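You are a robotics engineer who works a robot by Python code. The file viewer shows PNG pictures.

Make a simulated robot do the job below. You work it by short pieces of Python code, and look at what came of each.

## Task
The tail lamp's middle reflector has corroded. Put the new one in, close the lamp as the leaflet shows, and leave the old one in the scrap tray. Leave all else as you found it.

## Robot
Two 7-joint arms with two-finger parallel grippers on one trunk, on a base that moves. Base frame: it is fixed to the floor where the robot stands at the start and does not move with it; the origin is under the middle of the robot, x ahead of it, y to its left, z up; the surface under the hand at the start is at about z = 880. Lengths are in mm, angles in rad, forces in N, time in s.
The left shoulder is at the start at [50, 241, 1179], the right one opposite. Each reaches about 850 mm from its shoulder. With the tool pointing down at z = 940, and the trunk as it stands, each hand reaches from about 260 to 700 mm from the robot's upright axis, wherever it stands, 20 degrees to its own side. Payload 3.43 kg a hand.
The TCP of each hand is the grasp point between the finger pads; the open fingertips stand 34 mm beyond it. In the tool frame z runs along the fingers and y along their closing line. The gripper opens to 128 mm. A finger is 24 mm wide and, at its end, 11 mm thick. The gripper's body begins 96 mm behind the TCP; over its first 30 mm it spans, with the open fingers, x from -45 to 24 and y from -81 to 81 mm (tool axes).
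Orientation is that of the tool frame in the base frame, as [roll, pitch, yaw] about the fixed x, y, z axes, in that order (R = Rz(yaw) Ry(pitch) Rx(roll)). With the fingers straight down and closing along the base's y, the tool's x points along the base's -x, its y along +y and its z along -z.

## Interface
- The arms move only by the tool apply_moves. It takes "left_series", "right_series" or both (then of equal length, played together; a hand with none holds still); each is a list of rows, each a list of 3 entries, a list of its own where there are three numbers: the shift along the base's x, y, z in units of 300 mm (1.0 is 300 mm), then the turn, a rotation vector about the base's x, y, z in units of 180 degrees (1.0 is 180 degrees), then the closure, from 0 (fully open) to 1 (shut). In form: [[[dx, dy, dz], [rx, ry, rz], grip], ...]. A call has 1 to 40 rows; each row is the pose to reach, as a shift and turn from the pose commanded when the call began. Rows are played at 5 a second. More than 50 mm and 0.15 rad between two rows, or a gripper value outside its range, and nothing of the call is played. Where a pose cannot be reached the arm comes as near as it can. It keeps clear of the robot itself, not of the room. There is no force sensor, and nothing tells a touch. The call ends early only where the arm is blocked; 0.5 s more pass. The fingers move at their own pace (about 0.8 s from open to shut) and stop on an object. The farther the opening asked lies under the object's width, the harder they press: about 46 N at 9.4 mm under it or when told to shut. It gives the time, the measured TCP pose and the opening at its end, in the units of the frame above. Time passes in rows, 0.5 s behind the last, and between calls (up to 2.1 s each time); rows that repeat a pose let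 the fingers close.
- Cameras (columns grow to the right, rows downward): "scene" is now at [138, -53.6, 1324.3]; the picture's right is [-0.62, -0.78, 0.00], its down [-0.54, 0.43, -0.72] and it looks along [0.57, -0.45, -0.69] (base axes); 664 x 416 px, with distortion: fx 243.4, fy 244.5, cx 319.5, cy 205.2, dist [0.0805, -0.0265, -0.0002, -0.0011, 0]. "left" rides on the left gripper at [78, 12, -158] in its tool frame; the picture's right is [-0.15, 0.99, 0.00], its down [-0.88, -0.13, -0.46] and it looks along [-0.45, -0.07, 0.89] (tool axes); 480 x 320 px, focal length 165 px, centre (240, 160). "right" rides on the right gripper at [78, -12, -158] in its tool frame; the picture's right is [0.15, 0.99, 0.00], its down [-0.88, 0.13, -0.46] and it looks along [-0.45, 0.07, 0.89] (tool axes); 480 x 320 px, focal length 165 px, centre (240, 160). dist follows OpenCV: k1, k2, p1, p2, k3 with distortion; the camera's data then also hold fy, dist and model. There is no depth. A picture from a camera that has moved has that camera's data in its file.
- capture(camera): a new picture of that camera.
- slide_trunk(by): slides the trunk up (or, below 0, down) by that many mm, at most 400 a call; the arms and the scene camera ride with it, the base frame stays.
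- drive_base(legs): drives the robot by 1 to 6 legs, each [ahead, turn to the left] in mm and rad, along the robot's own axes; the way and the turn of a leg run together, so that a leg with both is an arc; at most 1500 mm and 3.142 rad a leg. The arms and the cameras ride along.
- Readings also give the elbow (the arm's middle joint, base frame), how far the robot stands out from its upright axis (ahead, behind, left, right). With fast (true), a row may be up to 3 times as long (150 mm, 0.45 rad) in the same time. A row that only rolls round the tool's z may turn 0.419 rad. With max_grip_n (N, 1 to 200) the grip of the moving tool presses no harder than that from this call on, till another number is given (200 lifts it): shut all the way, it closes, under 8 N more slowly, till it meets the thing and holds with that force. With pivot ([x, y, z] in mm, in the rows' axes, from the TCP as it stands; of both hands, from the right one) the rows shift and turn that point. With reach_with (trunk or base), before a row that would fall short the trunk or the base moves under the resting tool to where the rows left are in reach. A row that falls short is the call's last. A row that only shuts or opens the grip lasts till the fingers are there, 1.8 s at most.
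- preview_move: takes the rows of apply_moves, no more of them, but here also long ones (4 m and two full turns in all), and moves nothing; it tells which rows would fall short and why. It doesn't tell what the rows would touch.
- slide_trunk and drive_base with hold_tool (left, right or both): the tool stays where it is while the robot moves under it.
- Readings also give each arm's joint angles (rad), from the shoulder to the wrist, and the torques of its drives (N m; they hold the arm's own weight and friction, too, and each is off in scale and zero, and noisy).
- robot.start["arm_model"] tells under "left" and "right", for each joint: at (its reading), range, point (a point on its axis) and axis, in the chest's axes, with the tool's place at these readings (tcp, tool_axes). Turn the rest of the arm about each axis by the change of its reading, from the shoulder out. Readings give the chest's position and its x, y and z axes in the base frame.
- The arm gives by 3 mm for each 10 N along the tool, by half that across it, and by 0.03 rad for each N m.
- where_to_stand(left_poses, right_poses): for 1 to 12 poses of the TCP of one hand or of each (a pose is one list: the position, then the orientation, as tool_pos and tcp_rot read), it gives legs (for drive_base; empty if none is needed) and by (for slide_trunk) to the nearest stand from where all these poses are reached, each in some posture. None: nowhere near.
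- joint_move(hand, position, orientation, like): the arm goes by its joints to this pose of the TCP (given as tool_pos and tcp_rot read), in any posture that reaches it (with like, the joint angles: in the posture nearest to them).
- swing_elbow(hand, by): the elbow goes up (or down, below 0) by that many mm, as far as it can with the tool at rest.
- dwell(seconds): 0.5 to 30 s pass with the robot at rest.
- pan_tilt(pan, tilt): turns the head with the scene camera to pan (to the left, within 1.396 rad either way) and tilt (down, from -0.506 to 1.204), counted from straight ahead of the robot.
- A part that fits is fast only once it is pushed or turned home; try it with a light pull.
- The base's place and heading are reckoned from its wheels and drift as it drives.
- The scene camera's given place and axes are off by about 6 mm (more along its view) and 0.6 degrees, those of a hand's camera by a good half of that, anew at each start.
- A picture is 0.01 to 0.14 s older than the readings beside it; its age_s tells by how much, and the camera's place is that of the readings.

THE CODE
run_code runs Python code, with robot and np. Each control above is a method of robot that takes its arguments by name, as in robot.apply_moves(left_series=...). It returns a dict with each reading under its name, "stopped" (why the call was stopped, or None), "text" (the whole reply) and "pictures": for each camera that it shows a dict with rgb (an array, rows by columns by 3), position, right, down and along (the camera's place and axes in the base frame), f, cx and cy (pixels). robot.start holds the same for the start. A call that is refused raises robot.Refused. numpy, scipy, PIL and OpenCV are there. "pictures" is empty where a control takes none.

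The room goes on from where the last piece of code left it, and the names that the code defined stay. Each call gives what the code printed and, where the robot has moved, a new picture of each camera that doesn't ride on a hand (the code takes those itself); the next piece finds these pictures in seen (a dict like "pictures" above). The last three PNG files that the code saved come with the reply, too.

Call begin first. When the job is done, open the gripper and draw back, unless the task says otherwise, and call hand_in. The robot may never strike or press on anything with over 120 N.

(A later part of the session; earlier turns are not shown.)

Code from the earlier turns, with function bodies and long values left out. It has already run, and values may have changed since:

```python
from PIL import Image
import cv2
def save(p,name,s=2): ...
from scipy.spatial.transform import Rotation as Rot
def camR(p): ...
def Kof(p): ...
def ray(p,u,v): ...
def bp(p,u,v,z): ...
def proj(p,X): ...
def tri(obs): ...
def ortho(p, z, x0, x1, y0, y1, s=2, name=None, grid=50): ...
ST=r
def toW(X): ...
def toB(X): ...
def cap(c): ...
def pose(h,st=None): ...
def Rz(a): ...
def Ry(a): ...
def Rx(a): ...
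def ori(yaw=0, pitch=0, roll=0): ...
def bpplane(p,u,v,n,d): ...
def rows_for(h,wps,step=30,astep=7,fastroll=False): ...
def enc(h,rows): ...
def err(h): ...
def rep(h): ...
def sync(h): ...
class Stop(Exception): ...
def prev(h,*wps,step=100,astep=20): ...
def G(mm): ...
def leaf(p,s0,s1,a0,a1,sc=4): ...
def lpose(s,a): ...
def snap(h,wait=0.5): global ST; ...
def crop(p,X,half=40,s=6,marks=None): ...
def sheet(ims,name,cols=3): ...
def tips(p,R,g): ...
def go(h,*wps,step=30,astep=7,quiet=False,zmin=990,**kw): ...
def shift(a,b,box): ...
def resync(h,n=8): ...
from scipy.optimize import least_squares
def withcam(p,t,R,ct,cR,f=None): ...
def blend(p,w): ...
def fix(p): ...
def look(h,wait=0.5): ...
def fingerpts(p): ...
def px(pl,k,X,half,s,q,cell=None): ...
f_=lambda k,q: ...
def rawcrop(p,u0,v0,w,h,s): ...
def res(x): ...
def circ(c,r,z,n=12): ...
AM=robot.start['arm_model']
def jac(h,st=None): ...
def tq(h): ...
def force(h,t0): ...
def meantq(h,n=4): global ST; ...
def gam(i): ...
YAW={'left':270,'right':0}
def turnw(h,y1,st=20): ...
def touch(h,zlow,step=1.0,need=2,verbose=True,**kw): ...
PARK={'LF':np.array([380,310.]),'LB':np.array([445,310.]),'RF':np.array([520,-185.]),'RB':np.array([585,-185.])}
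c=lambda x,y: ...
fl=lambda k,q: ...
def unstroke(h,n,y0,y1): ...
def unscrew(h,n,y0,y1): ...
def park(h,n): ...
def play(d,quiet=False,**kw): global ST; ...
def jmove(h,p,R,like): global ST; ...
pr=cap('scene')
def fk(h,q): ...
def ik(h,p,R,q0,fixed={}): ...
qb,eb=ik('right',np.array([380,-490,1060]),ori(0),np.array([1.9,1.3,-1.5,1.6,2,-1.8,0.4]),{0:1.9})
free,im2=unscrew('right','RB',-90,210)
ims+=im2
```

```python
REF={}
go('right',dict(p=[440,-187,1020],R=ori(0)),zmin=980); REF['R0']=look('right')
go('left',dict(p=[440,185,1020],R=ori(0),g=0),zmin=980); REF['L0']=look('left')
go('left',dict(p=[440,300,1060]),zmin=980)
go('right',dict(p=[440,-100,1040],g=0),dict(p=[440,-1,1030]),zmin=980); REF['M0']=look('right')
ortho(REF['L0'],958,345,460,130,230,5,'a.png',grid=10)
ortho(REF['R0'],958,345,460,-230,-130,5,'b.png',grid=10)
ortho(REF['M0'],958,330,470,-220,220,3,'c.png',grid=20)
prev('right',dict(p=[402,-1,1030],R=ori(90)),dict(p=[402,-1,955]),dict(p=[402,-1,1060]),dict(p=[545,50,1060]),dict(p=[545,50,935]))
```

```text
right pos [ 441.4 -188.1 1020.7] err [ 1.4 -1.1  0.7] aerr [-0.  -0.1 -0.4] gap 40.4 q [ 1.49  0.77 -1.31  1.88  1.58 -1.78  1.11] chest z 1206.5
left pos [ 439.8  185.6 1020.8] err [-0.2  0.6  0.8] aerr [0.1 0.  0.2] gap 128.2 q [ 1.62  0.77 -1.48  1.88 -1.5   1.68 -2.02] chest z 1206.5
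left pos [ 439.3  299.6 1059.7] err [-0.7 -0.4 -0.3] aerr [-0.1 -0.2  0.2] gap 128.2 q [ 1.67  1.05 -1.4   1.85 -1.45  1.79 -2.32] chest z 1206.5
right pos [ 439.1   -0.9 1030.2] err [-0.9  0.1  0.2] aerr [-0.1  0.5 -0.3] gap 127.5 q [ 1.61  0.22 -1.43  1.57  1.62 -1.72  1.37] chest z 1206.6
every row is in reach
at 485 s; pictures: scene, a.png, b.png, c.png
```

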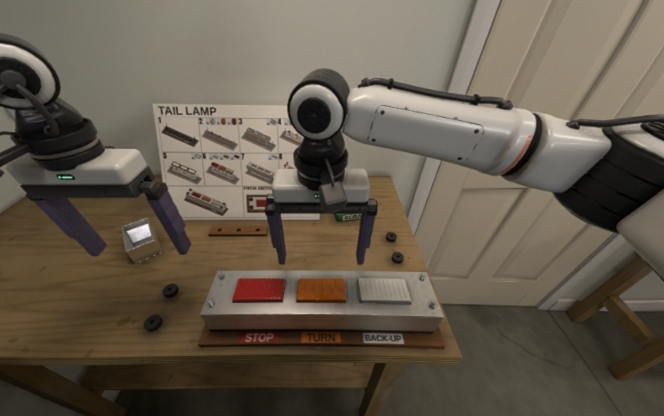

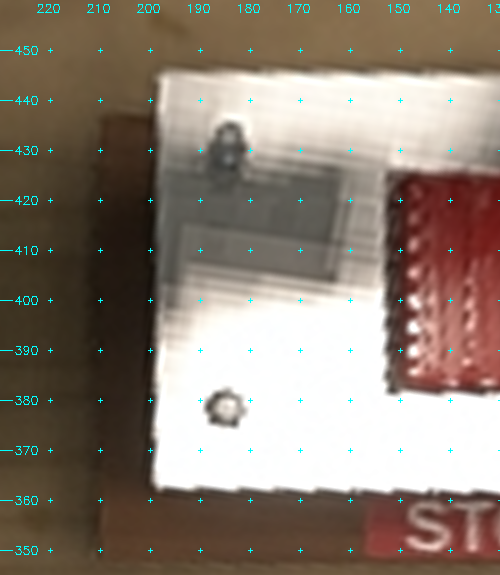

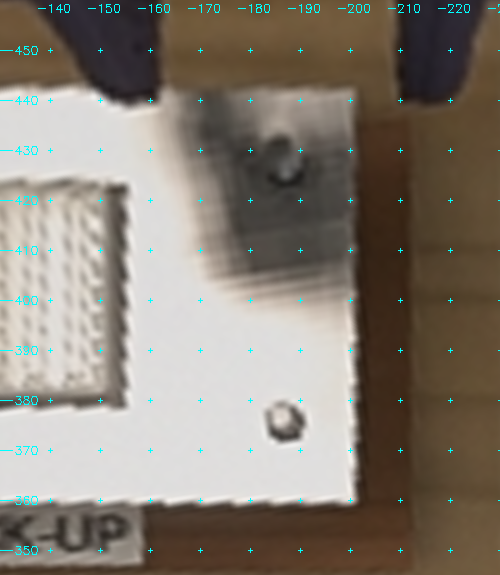

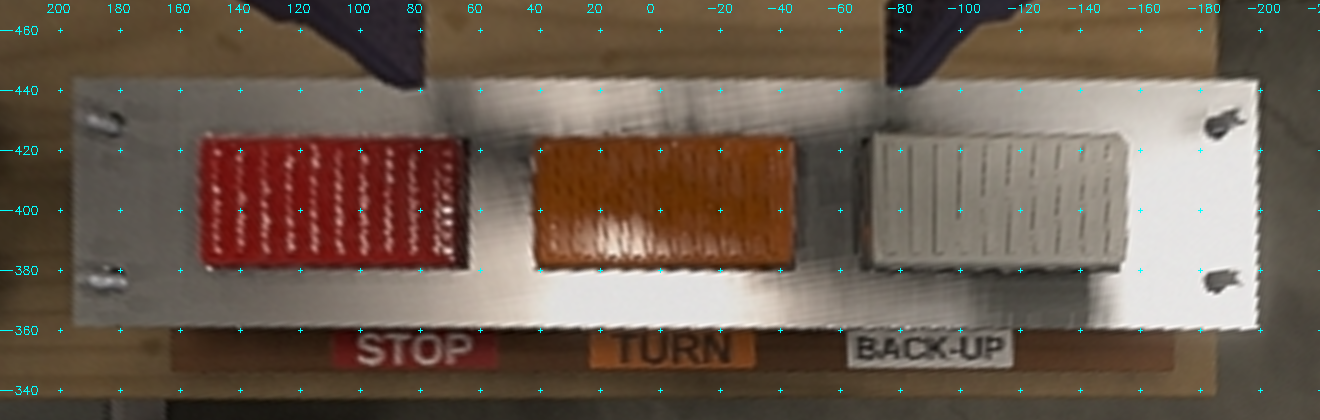

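```python
PC=np.array([402.2,-1.3,955.])
go('right',dict(p=[*PC[:2],1030],R=ori(89.7),g=G(110)),dict(p=PC,step=15),dict(n=2),zmin=915); YAW['right']=89.7
pa=pose('right'); ta=meantq('right',2); q=look('right'); save(q,'a.png',2)
go('right',dict(g=1),dict(n=4),max_grip_n=40,zmin=915)
pb=pose('right'); print('shift',pb[0]-pa[0],np.degrees(Rot.from_matrix(pb[1]@pa[1].T).as_rotvec()),force('right',ta),tq('right')-ta)
REF['Cg']=look('right'); save(REF['Cg'],'b.png',2)
```

```text
right pos [403.4  -1.5 956.5] err [ 1.2 -0.2  1.5] aerr [-0.1 -0.   0.1] gap 109.9 q [ 1.48  0.25 -1.52  1.75  1.49 -1.62 -0.08] chest z 1206.8
right pos [403.2  -1.4 956.5] err [ 1.  -0.1  1.5] aerr [-0.1  0.1  0.1] gap 83.9 q [ 1.48  0.25 -1.52  1.75  1.49 -1.62 -0.08] chest z 1206.8
shift [-0.22  0.06  0.  ] [ 0.    0.13 -0.  ] [ 0.26 -0.51 -0.19] [ 0.01  0.29 -0.16 -0.14  0.02 -0.04 -0.04]
at 493 s; pictures: scene, a.png, b.png
```

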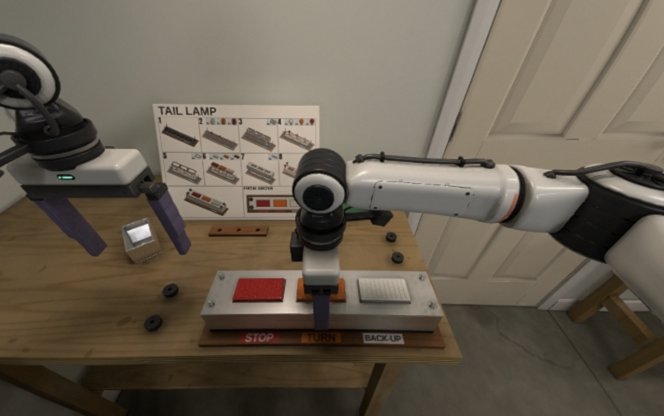

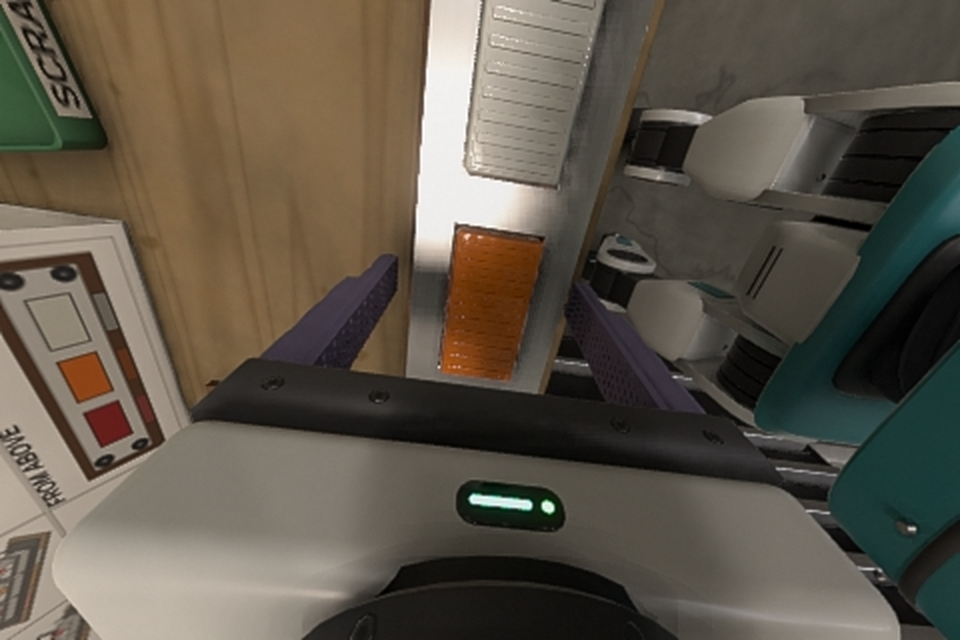

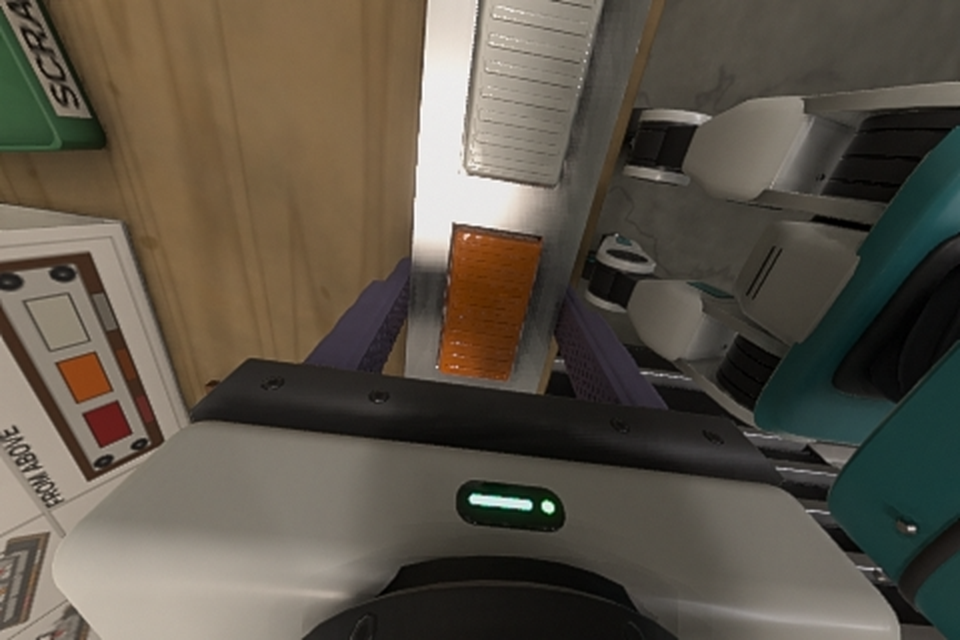

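```python
PC=np.array([401.6,-1.3,955.])
go('right',dict(p=PC),zmin=915)
for dz in [2,4,7,12,20]:
    go('right',dict(p=PC+[0,0,dz]),step=2); print('  F',force('right',ta))
    if abs(err('right')[0][2])>4: break
q=look('right'); save(q,'a.png',2)
```

```text
right pos [402.5  -2.1 958.6] err [ 0.9 -0.8  3.6] aerr [-0.1  0.1  0.1] gap 83.9 q [ 1.48  0.25 -1.52  1.75  1.49 -1.62 -0.07] chest z 1206.8
right pos [400.8  -1.2 957.9] err [-0.8  0.1  0.9] aerr [-0.1  0.1  0.1] gap 83.9 q [ 1.48  0.25 -1.52  1.75  1.49 -1.62 -0.07] chest z 1206.8
  F [ 0.42 -0.48  2.6 ]
right pos [402.7  -1.1 959.9] err [1.1 0.2 0.9] aerr [-0.1  0.1  0.1] gap 83.9 q [ 1.48  0.25 -1.51  1.75  1.5  -1.62 -0.07] chest z 1206.8
  F [ 0.78 -0.24  2.69]
right pos [401.1  -0.5 963.3] err [-0.5  0.8  1.3] aerr [-0.1  0.1  0.1] gap 83.9 q [ 1.49  0.25 -1.51  1.75  1.5  -1.63 -0.07] chest z 1206.8
  F [ 0.26 -0.41  3.  ]
right pos [401.2  -2.7 967.8] err [-0.4 -1.4  0.8] aerr [-0.1  0.1  0.1] gap 83.9 q [ 1.5   0.25 -1.5   1.75  1.51 -1.64 -0.07] chest z 1206.8
  F [ 0.3  -1.15  3.07]
right pos [402.2  -1.6 977.7] err [ 0.6 -0.3  2.7] aerr [-0.1  0.1  0.1] gap 83.9 q [ 1.51  0.25 -1.48  1.75  1.52 -1.65 -0.07] chest z 1206.8
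  F [0.96 0.92 1.33]
at 499 s; pictures: scene, a.png
```

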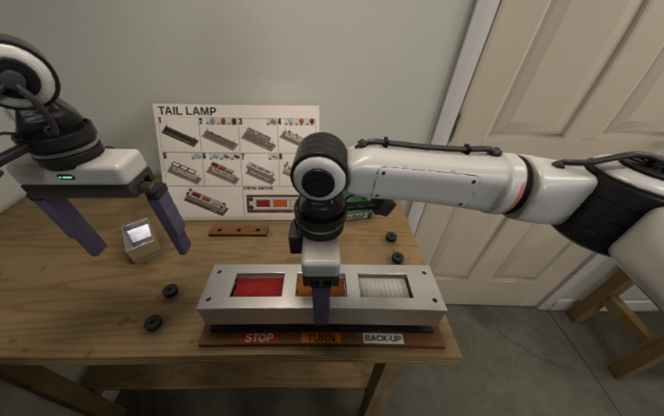

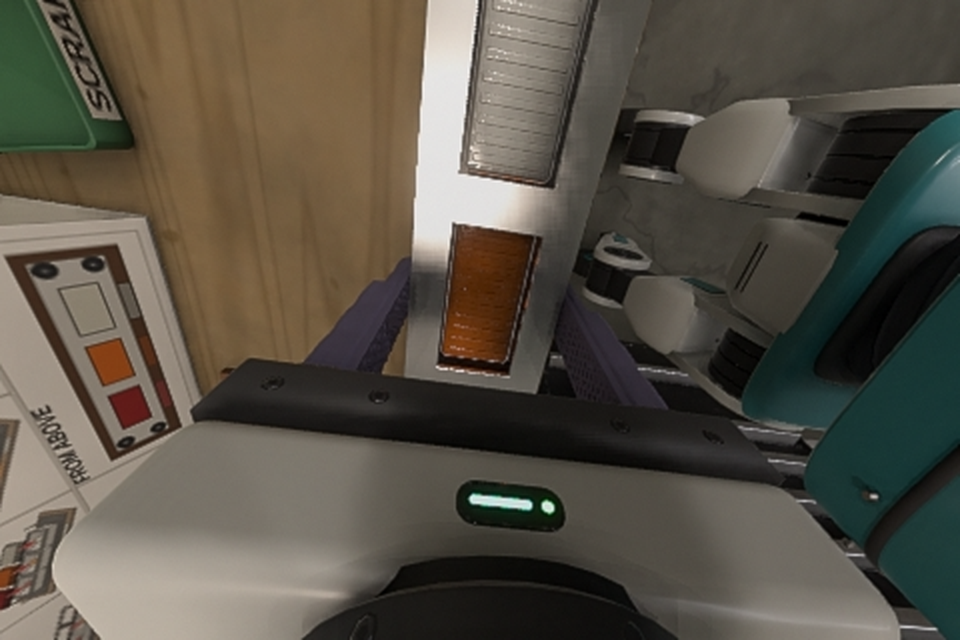

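```python
go('right',dict(p=PC+[0,0,75],step=5),dict(p=PC+[0,0,105],step=10))
REF['Cup']=look('right'); s=cap('scene'); Image.fromarray(rawcrop(s,170,180,300,190,4)).save('a.png')
```

```text
right pos [ 402.1   -1.4 1061.8] err [ 0.5 -0.1  1.8] aerr [-0.1  0.1  0.1] gap 83.9 q [ 1.67  0.23 -1.38  1.7   1.7  -1.77 -0.07] chest z 1204.1
at 503 s; pictures: scene, a.png
```

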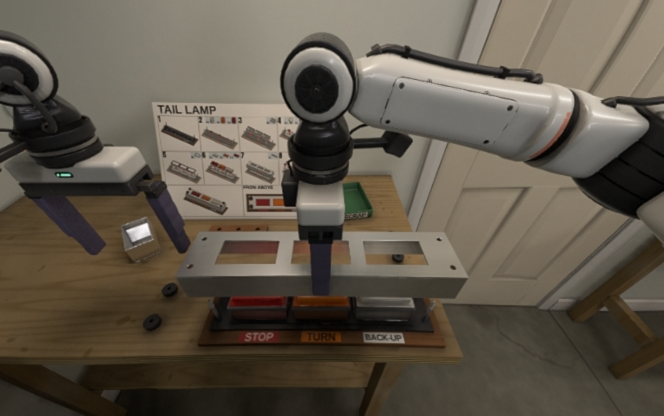

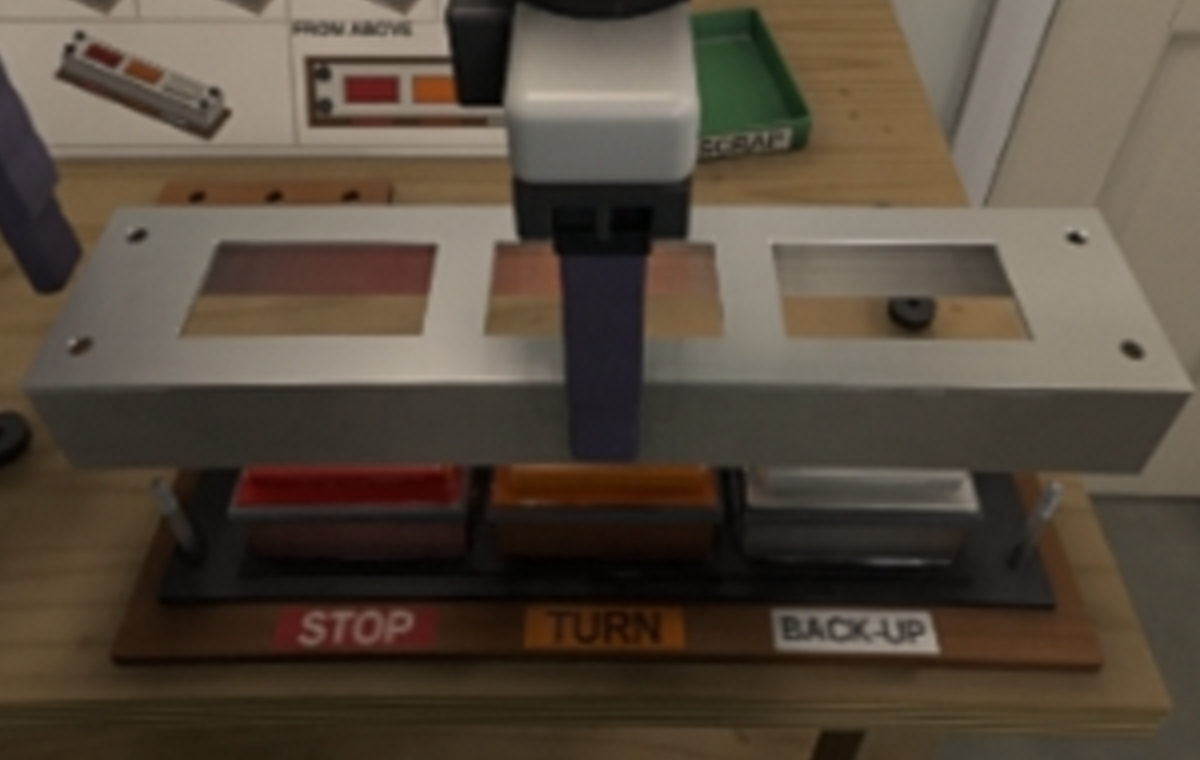

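```python
go('left',dict(p=[420,440,1070]))
PCP=np.array([537,60.])
go('right',dict(p=[*PCP,1060],step=20),dict(p=[*PCP,945],step=15),zmin=900)
zc=touch('right',925); print(zc)
```

```text
left pos [ 418.5  441.3 1071.2] err [-1.5  1.3  1.2] aerr [-0.2 -0.2  0.2] gap 128.2 q [ 1.74  1.33 -1.45  1.73 -1.48  1.84 -2.73] chest z 1204.1
right pos [537.5  60.4 945.3] err [0.5 0.4 0.3] aerr [-0.1  0.1  0.1] gap 83.9 q [ 1.51 -0.12 -1.54  0.88  1.5  -1.56 -0.56] chest z 1203.4
touch [(944.0, 945.2, 0.8), (943.0, 944.6, -0.5), (942.0, 943.9, -0.6), (941.0, 942.0, -0.4), (940.0, 941.3, -0.2), (939.0, 940.7, -0.1), (938.0, 938.1, -0.7), (937.0, 937.0, -0.3), (936.0, 935.9, -0.4), (935.0, 935.7, -0.3), (934.0, 935.2, -0.1), (933.0, 935.2, -2.8), (932.0, 935.2, -4.8)]
934.0
at 513 s; pictures: scene
```

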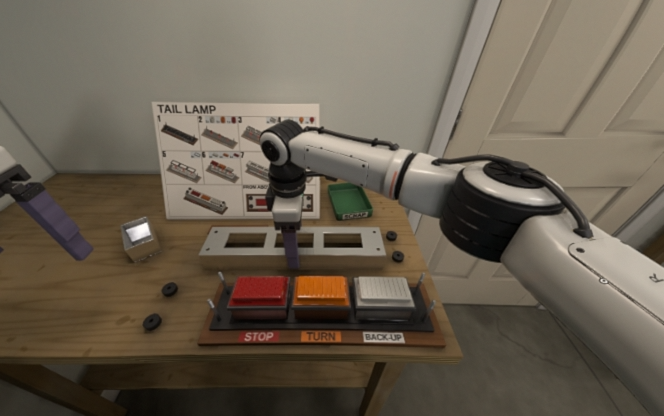

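```python
go('right',dict(p=[*PCP,933.7]),zmin=890); REF['Cp']=look('right')
go('right',dict(g=G(106)),dict(n=3),zmin=890); REF['Cp2']=look('right')
go('right',dict(d=[0,0,110],step=20),dict(p=[480,-150,1080]),*turnw('right',0),dict(p=[420,-330,1080]))
go('left',dict(p=[430,200,1060]),dict(p=[450,0,1030]),zmin=985)
IN=[look('left')]; save(IN[0],'a.png',3)
go('left',dict(p=[500,0,1020],R=ori(0,28)),zmin=982)
IN.append(look('left')); save(IN[1],'b.png',3)
```

```text
right pos [538.2  59.4 935.2] err [ 1.2 -0.6  1.5] aerr [-0.1 -0.   0.1] gap 83.9 q [ 1.49 -0.13 -1.55  0.87  1.49 -1.55 -0.56] chest z 1203.4
right pos [538.2  59.4 935.2] err [ 1.2 -0.6  1.5] aerr [-0.1 -0.   0.1] gap 105.8 q [ 1.49 -0.13 -1.55  0.87  1.49 -1.55 -0.56] chest z 1203.4
right pos [ 421.1 -329.3 1081.1] err [1.1 0.7 1.1] aerr [0.  0.1 0.2] gap 105.8 q [ 1.79  1.14 -1.47  1.88  1.76 -1.83  0.76] chest z 1203.6
left pos [ 450.    -0.5 1030.1] err [ 0.  -0.5  0.1] aerr [ 0.3 -0.2  0.2] gap 128.2 q [ 1.67  0.2  -1.5   1.53 -1.48  1.67 -1.8 ] chest z 1203.9
left pos [ 499.4    0.2 1019.4] err [-0.6  0.2 -0.6] aerr [ 0.  -0.   0.2] gap 128.2 q [ 1.72  0.25 -1.66  1.79 -1.92  1.48 -1.57] chest z 1204.3
at 527 s; pictures: scene, a.png, b.png
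```

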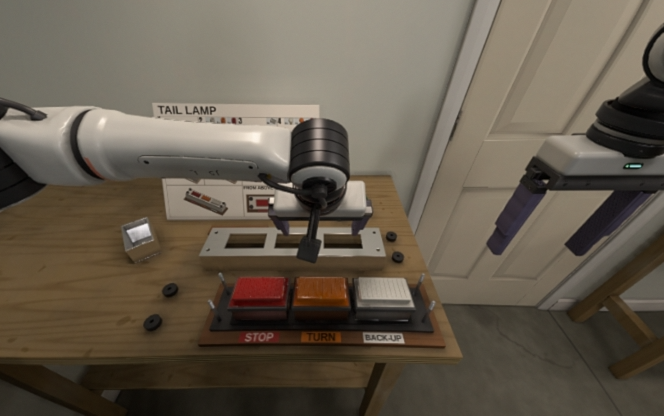

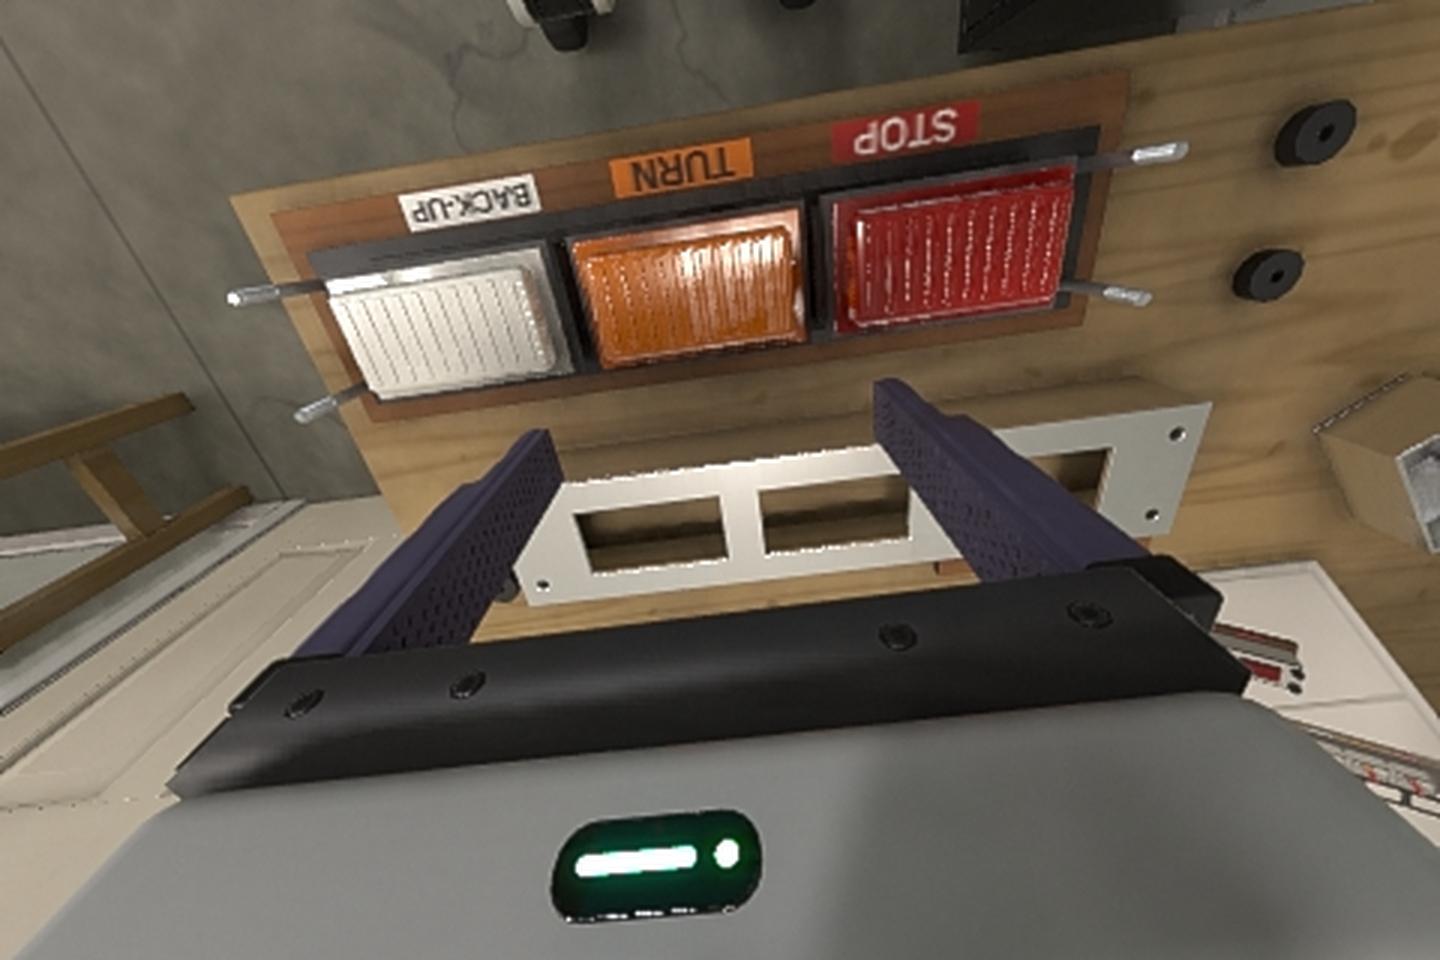

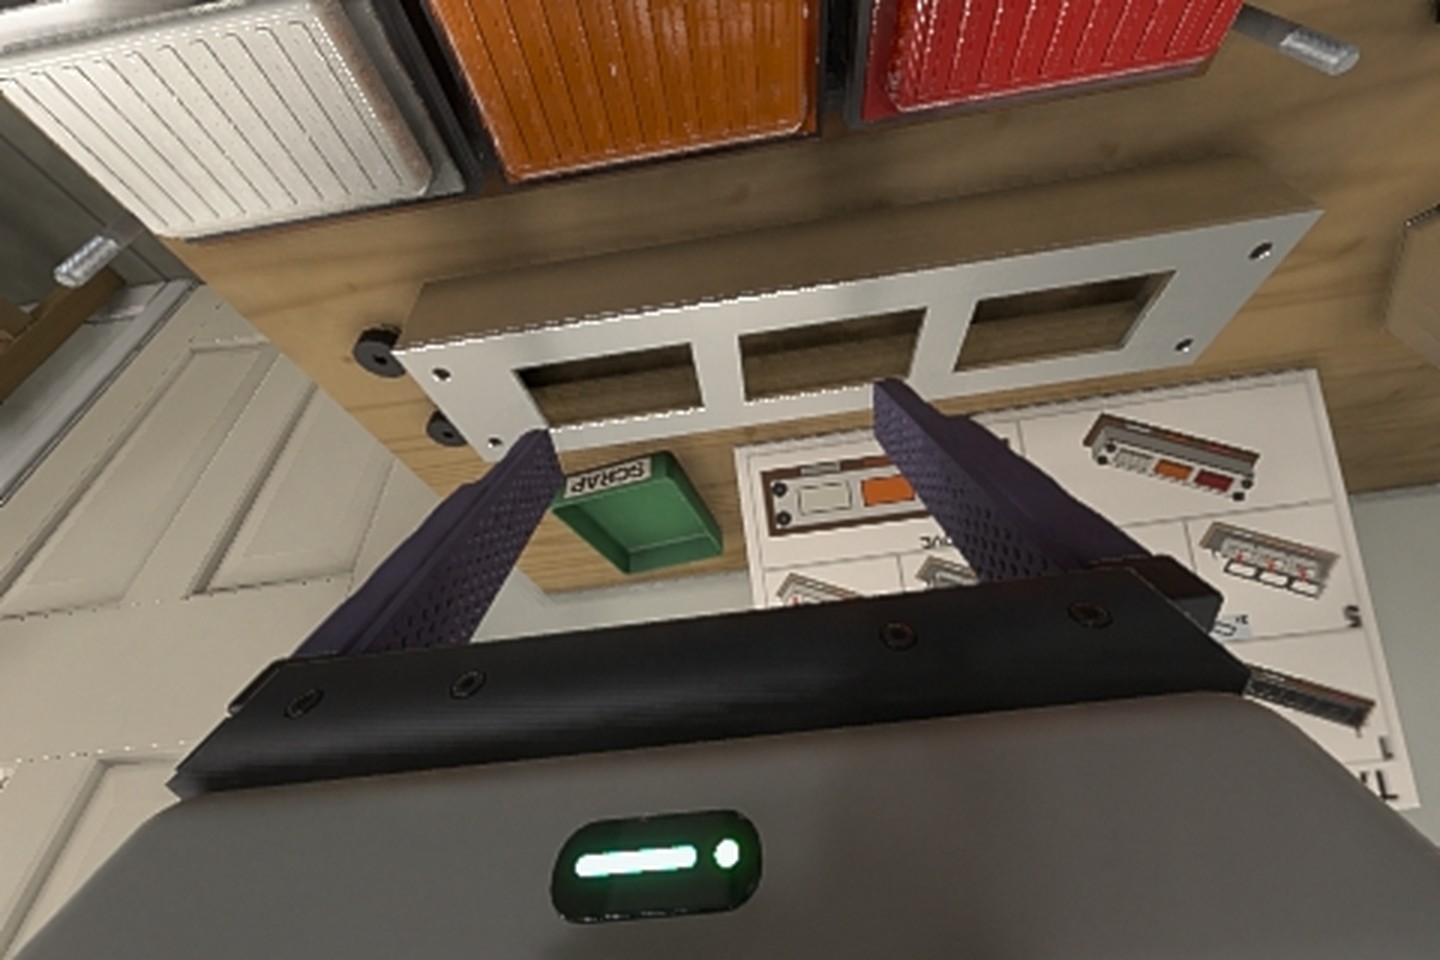

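```python
go('left',dict(p=[470,0,1030],R=ori(0,35)),dict(p=[440,0,1012],R=ori(0,50)),zmin=980)
IN.append(look('left')); Image.fromarray(gam(rawcrop(IN[-1],90,0,290,160,5))).save('a.png')
go('left',dict(p=[430,0,1040],R=ori(0,15)),dict(p=[402,0,1040],R=ori(0)),dict(R=ori(90)),dict(p=[402,50,1015]),zmin=980); YAW['left']=90
IN.append(look('left')); Image.fromarray(gam(rawcrop(IN[-1],160,0,160,160,6))).save('b.png')
go('left',dict(p=[402,0,1015]),zmin=980)
IN.append(look('left')); Image.fromarray(gam(rawcrop(IN[-1],160,40,160,160,6))).save('c.png')
```

```text
left pos [ 439.8    0.5 1011.8] err [-0.2  0.5 -0.2] aerr [-0.4 -0.1 -0.1] gap 128.2 q [ 1.74  0.16 -1.84  2.18 -2.35  1.69 -1.07] chest z 1204.3
left pos [ 402.6   50.4 1012.8] err [ 0.6  0.4 -2.2] aerr [-0.   0.1  0.1] gap 128.2 q [ 1.72  0.41 -1.59  1.85 -1.43  1.57 -0.13] chest z 1204.0
left pos [ 401.6    0.4 1014.9] err [-0.4  0.4 -0.1] aerr [0.1 0.2 0.1] gap 128.2 q [ 1.72  0.24 -1.58  1.73 -1.42  1.57 -0.08] chest z 1204.0
at 536 s; pictures: scene, a.png, b.png, c.png
```

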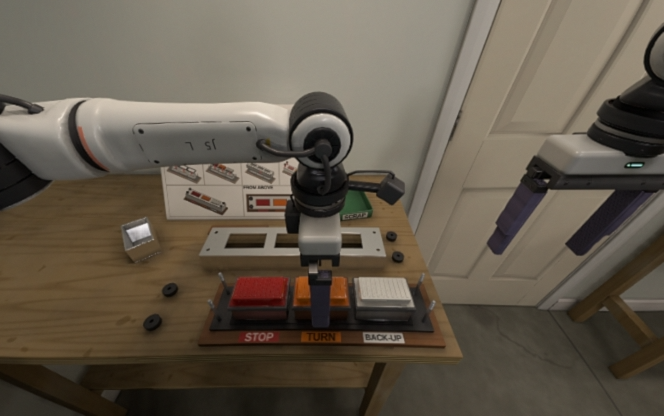

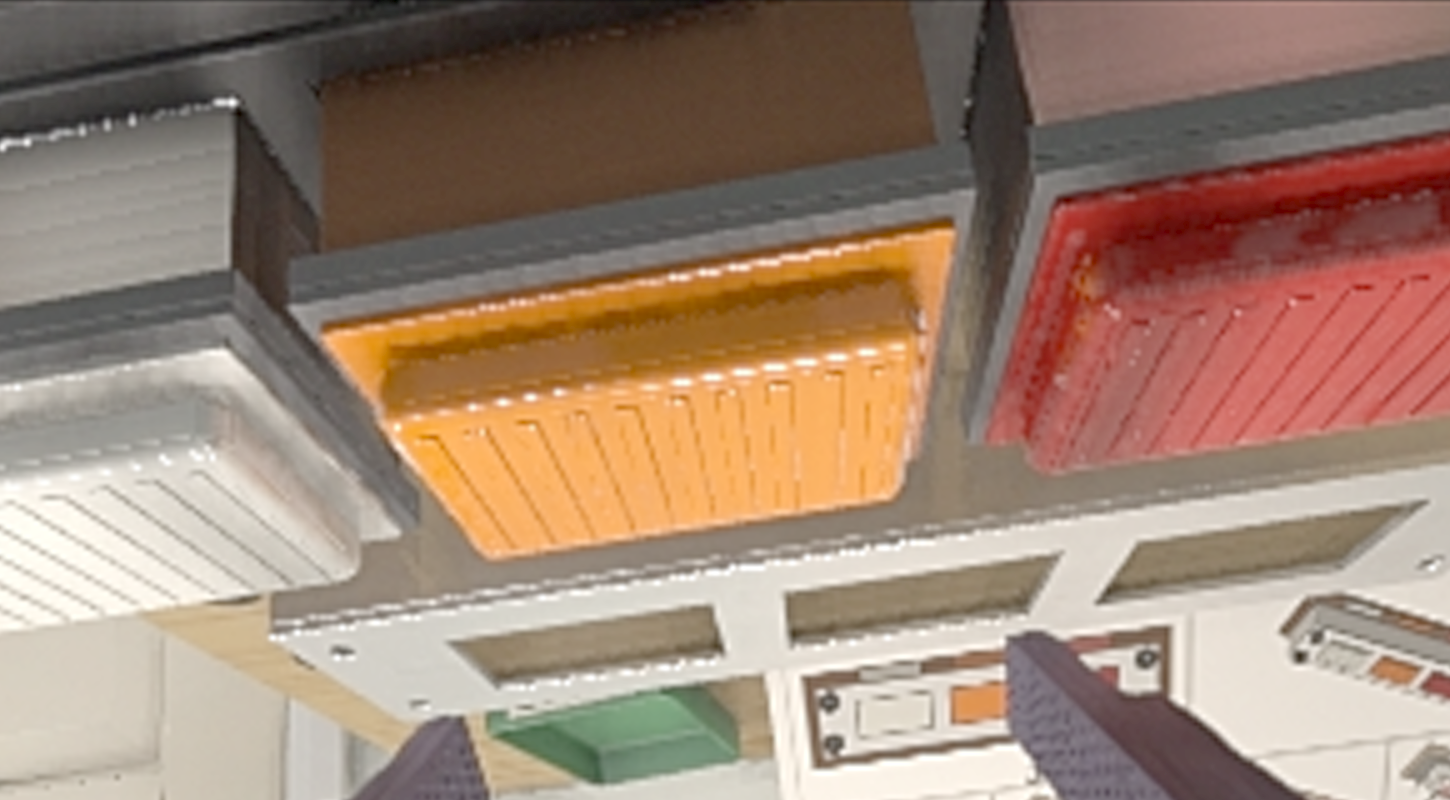

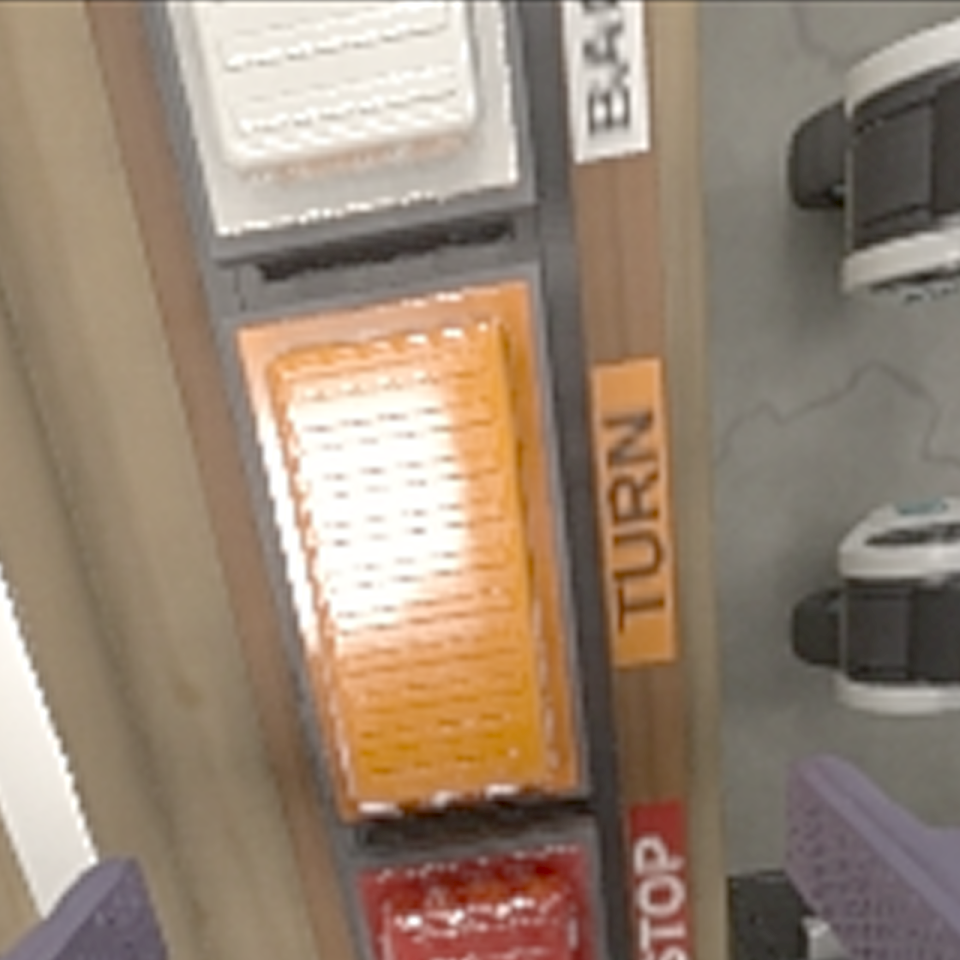

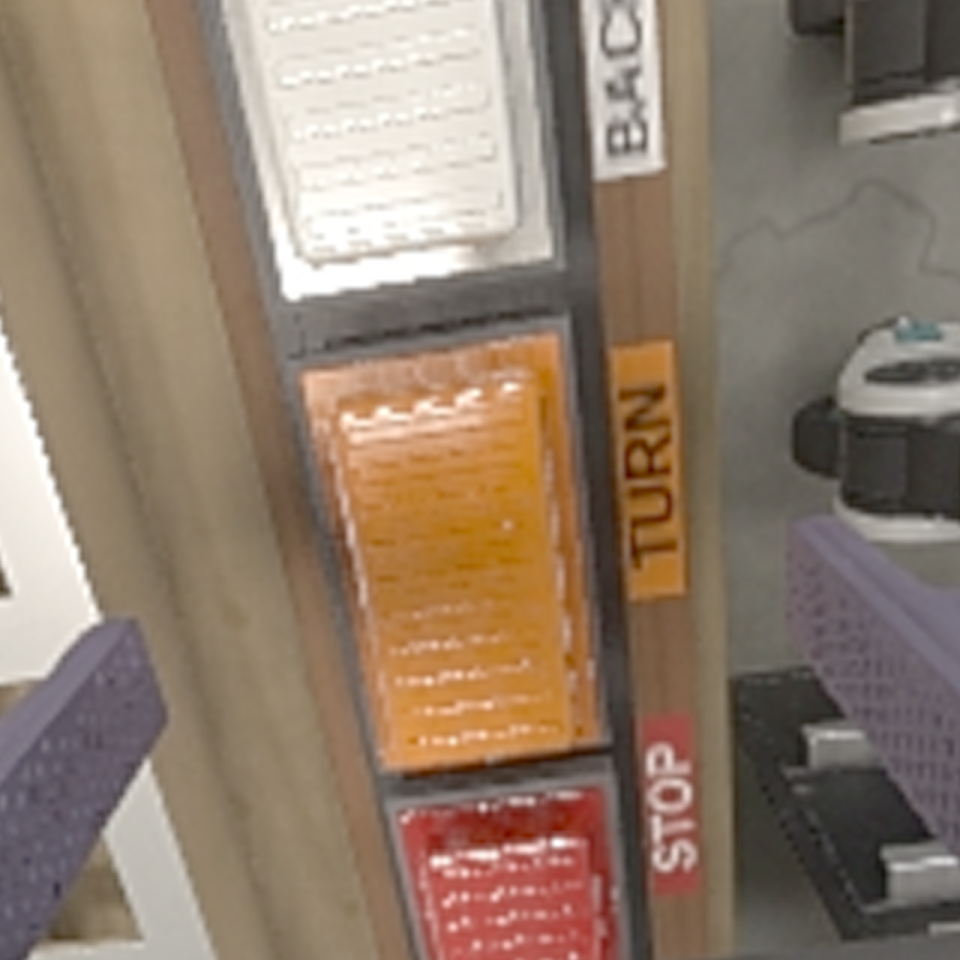

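```python
def mk(p,u0,v0,s): return lambda x,y:(p,u0+(x-(s-1)/2)/s,v0+(y-(s-1)/2)/s)
A=mk(IN[2],90,0,5);B=mk(IN[3],160,0,6);C=mk(IN[4],160,40,6);D=mk(IN[0],0,0,3)
print('flange FR',tri([A(322,328),B(526,281),C(556,334),D(573,243)]))
print('flange FL',tri([A(953,224),B(580,790),C(604,738),D(799,209)]))
print('flange BR',tri([B(237,328),C(301,373),D(605,369)]))
print('flange BL',tri([B(343,820),C(386,770),D(807,340)]))
print('gasket FR',tri([A(288,305),B(538,262),C(568,316),D(565,238)]))
print('gasket FL',tri([A(975,185),B(591,797),C(612,745)]))
print('dome FR',tri([A(395,428),B(497,325),C(533,385)]))
print('dome FL',tri([A(910,343),B(545,790),C(572,752)]))
def front(p,x,y0,y1,z0,z1,s=8,name=None):
    ys=np.arange(y1,y0,-1/s); zs=np.arange(z1,z0,-1/s); Y,Z=np.meshgrid(ys,zs)
    uv=proj(p,np.stack([np.full(Y.size,x),Y.ravel(),Z.ravel()],1)).astype(np.float32)
    im=np.ascontiguousarray(gam(cv2.remap(p['rgb'],uv[:,0].reshape(Y.shape),uv[:,1].reshape(Y.shape),cv2.INTER_CUBIC)))
    for z in range(int(np.ceil(z0/5)*5),int(z1),5):
        r=int((z1-z)*s); cv2.line(im,(0,r),(10,r),(0,255,255),1); cv2.putText(im,str(z),(12,r+4),0,0.4,(0,255,255),1)
        for y in range(int(np.ceil(y0/10)*10),int(y1),10): cv2.drawMarker(im,(int((y1-y)*s),r),(0,255,255),0,3,1)
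    for y in range(int(np.ceil(y0/10)*10),int(y1),10): cv2.putText(im,str(y),(int((y1-y)*s)-8,10),0,0.4,(0,255,255),1)
    if name: Image.fromarray(im).save(name)
    return im
_=front(IN[2],372,-85,85,890,985,8,'a.png')
```

```text
flange FR (array([375.47, -48.21, 951.45]), [array([1.4, 0.4]), array([ 0.4, -0.1]), array([-0.1, -0.6]), array([-0.1, -0.1])])
flange FL (array([375.41,  46.77, 952.59]), [array([2.6, 0.6]), array([ 0.1, -0.9]), array([-1. , -0.2]), array([-0.3, -1.1])])
flange BR (array([429.02, -48.  , 953.19]), [array([0.2, 0.4]), array([-0.4, -0. ]), array([-0.3, -0.2])])
flange BL (array([428.87,  46.2 , 956.05]), [array([0.2, 0.2]), array([-0.3,  0. ]), array([-0.2, -0.2])])
gasket FR (array([372.74, -51.28, 949.56]), [array([2.1, 0.7]), array([ 0.5, -0.5]), array([-0.3, -0.7]), array([ 0. , -0.5])])
gasket FL (array([372.51,  49.95, 949.85]), [array([2.8, 0.8]), array([ 0.4, -0.8]), array([-0.4, -0.7])])
dome FR (array([382.07, -41.  , 965.02]), [array([0.9, 0.3]), array([ 0.5, -0. ]), array([-0.2, -0.5])])
dome FL (array([383.14,  40.85, 965.36]), [array([4.5, 1.3]), array([ 0.4, -1.5]), array([-0.4, -1.2])])
at 536 s; pictures: a.png
```

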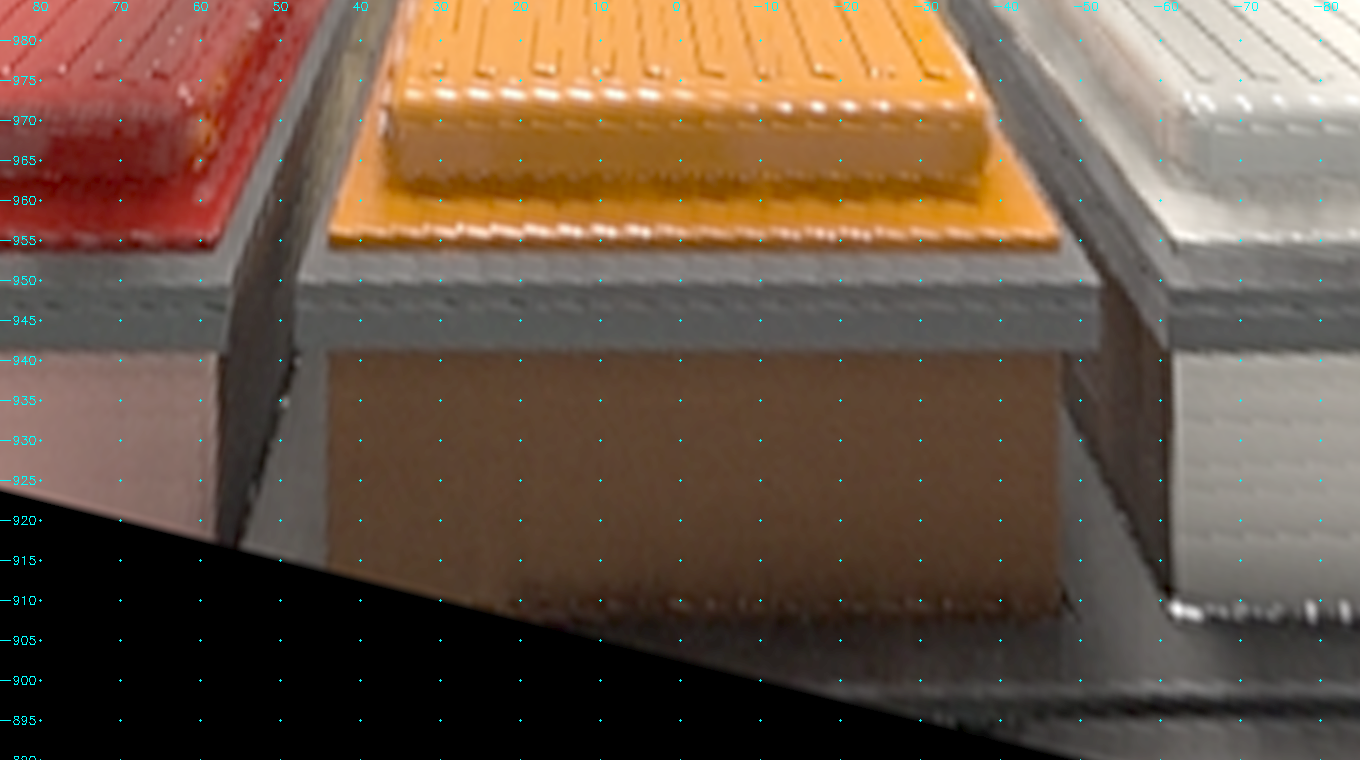

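```python
PL=np.array([402.3,-0.9,987.])
go('left',dict(p=PL+[0,0,25],R=ori(89.8),g=G(54)),dict(n=3),dict(p=PL,step=6),dict(n=1),zmin=950); YAW['left']=89.8
pa=pose('left'); ta=meantq('left',2); qa=look('left')
go('left',dict(g=1),dict(n=4),max_grip_n=15,zmin=950)
pb=pose('left'); print('shift',pb[0]-pa[0],np.degrees(Rot.from_matrix(pb[1]@pa[1].T).as_rotvec()),force('left',ta))
REF['Lg']=look('left')
for dz in [1.5,3,6]:
    go('left',dict(p=PL+[0,0,dz]),step=2); print('  F',force('left',ta))
qb=look('left')
sheet([gam(rawcrop(q,180,60,120,140,4)) for q in [qa,REF['Lg'],qb]],'a.png',3)
s=cap('scene'); Image.fromarray(gam(rawcrop(s,260,250,120,90,8))).save('b.png')
```

```text
left pos [403.9  -1.4 987.5] err [ 1.6 -0.5  0.5] aerr [0.1 0.2 0.3] gap 84.1 q [ 1.67  0.24 -1.62  1.74 -1.48  1.53 -0.08] chest z 1204.0
left pos [403.9  -1.4 987.5] err [ 1.6 -0.5  0.5] aerr [0.1 0.2 0.3] gap 43.0 q [ 1.67  0.24 -1.62  1.74 -1.48  1.53 -0.08] chest z 1204.0
shift [0. 0. 0.] [0. 0. 0.] [ 0.01  0.15 -0.03]
left pos [403.   -0.6 987.6] err [ 0.7  0.3 -0.9] aerr [0.1 0.2 0.3] gap 43.0 q [ 1.67  0.24 -1.62  1.74 -1.48  1.53 -0.08] chest z 1204.0
  F [0.05 0.73 1.05]
left pos [402.8  -0.7 988.6] err [ 0.5  0.2 -1.4] aerr [0.1 0.1 0.3] gap 43.0 q [ 1.67  0.24 -1.62  1.74 -1.47  1.54 -0.08] chest z 1204.0
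  F [0.53 0.21 0.65]
left pos [403.1  -0.1 994.2] err [0.8 0.8 1.2] aerr [0.1 0.2 0.3] gap 43.0 q [ 1.68  0.24 -1.61  1.74 -1.47  1.54 -0.08] chest z 1204.0
  F [ 0.26 -0.29  0.79]
at 546 s; pictures: scene, a.png, b.png
```

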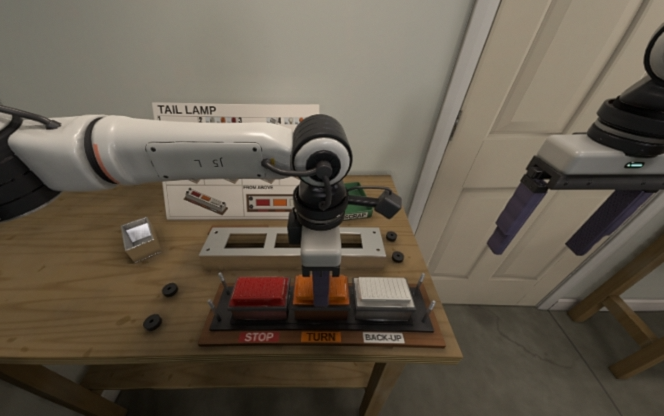

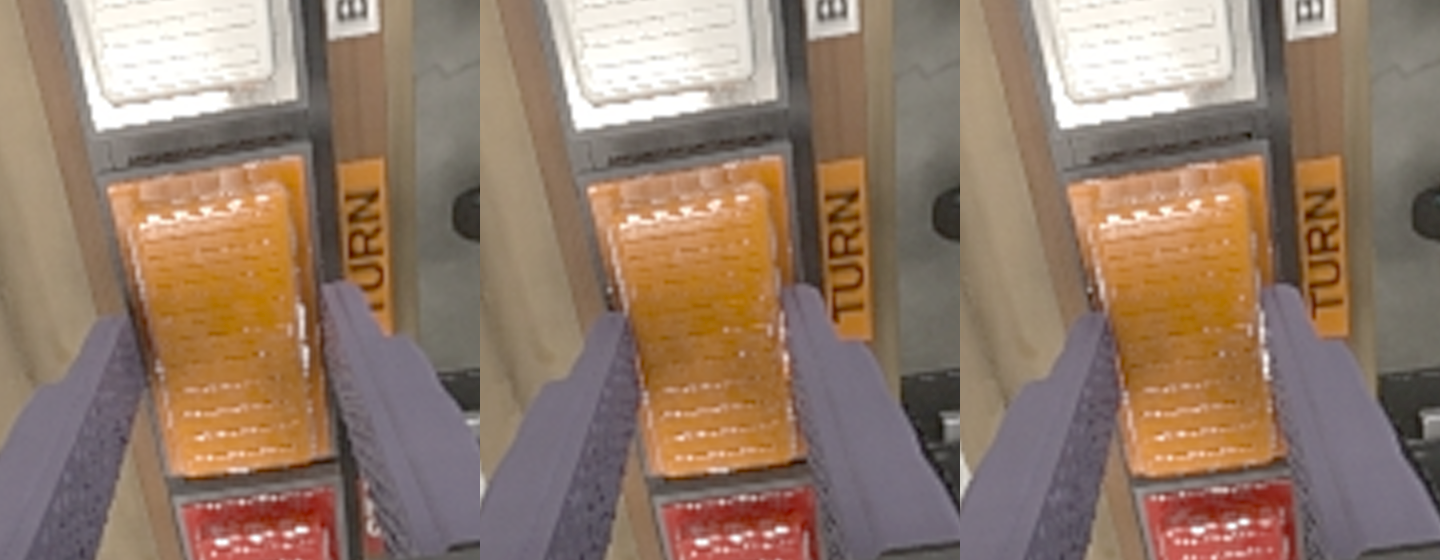

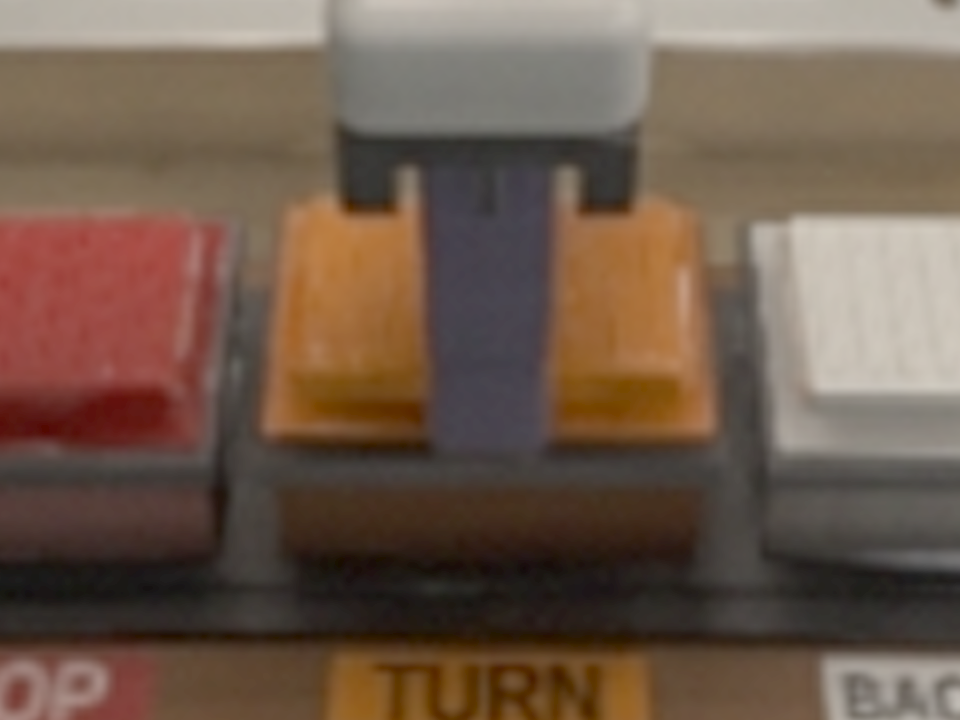

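```python
go('left',dict(p=PL+[0,0,18],step=4),dict(p=PL+[0,0,60],step=15))
s=cap('scene'); Image.fromarray(gam(rawcrop(s,260,230,120,110,8))).save('b.png')
PLP=np.array([400,410.])
go('left',dict(p=[*PLP,1047]),dict(p=[*PLP,935],step=20),zmin=890)
zc=touch('left',914); print(zc)
```

```text
left pos [ 402.9    0.  1046.9] err [ 0.6  0.9 -0.1] aerr [0.1 0.1 0.3] gap 43.0 q [ 1.76  0.24 -1.53  1.71 -1.37  1.63 -0.09] chest z 1204.0
left pos [399.6 410.7 933.9] err [-0.4  0.7 -1.1] aerr [0.1 0.2 0.3] gap 43.0 q [ 1.52  1.38 -1.62  1.91 -1.61  1.49 -1.04] chest z 1202.0
touch [(934.0, 933.6, -1.3), (933.0, 932.8, -1.2), (932.0, 932.1, -1.2), (931.0, 932.0, -1.6), (930.0, 930.8, -1.6), (929.0, 928.5, -1.3), (928.0, 927.7, -1.2), (927.0, 926.7, -1.0), (926.0, 926.7, 0.3), (925.0, 924.5, -1.8), (924.0, 922.7, -0.9), (923.0, 922.2, -0.7), (922.0, 922.2, -3.4), (921.0, 923.8, -6.7), (920.0, 923.8, -8.5), (919.0, 923.8, -10.6)]
921.0
at 559 s; pictures: scene, b.png
```

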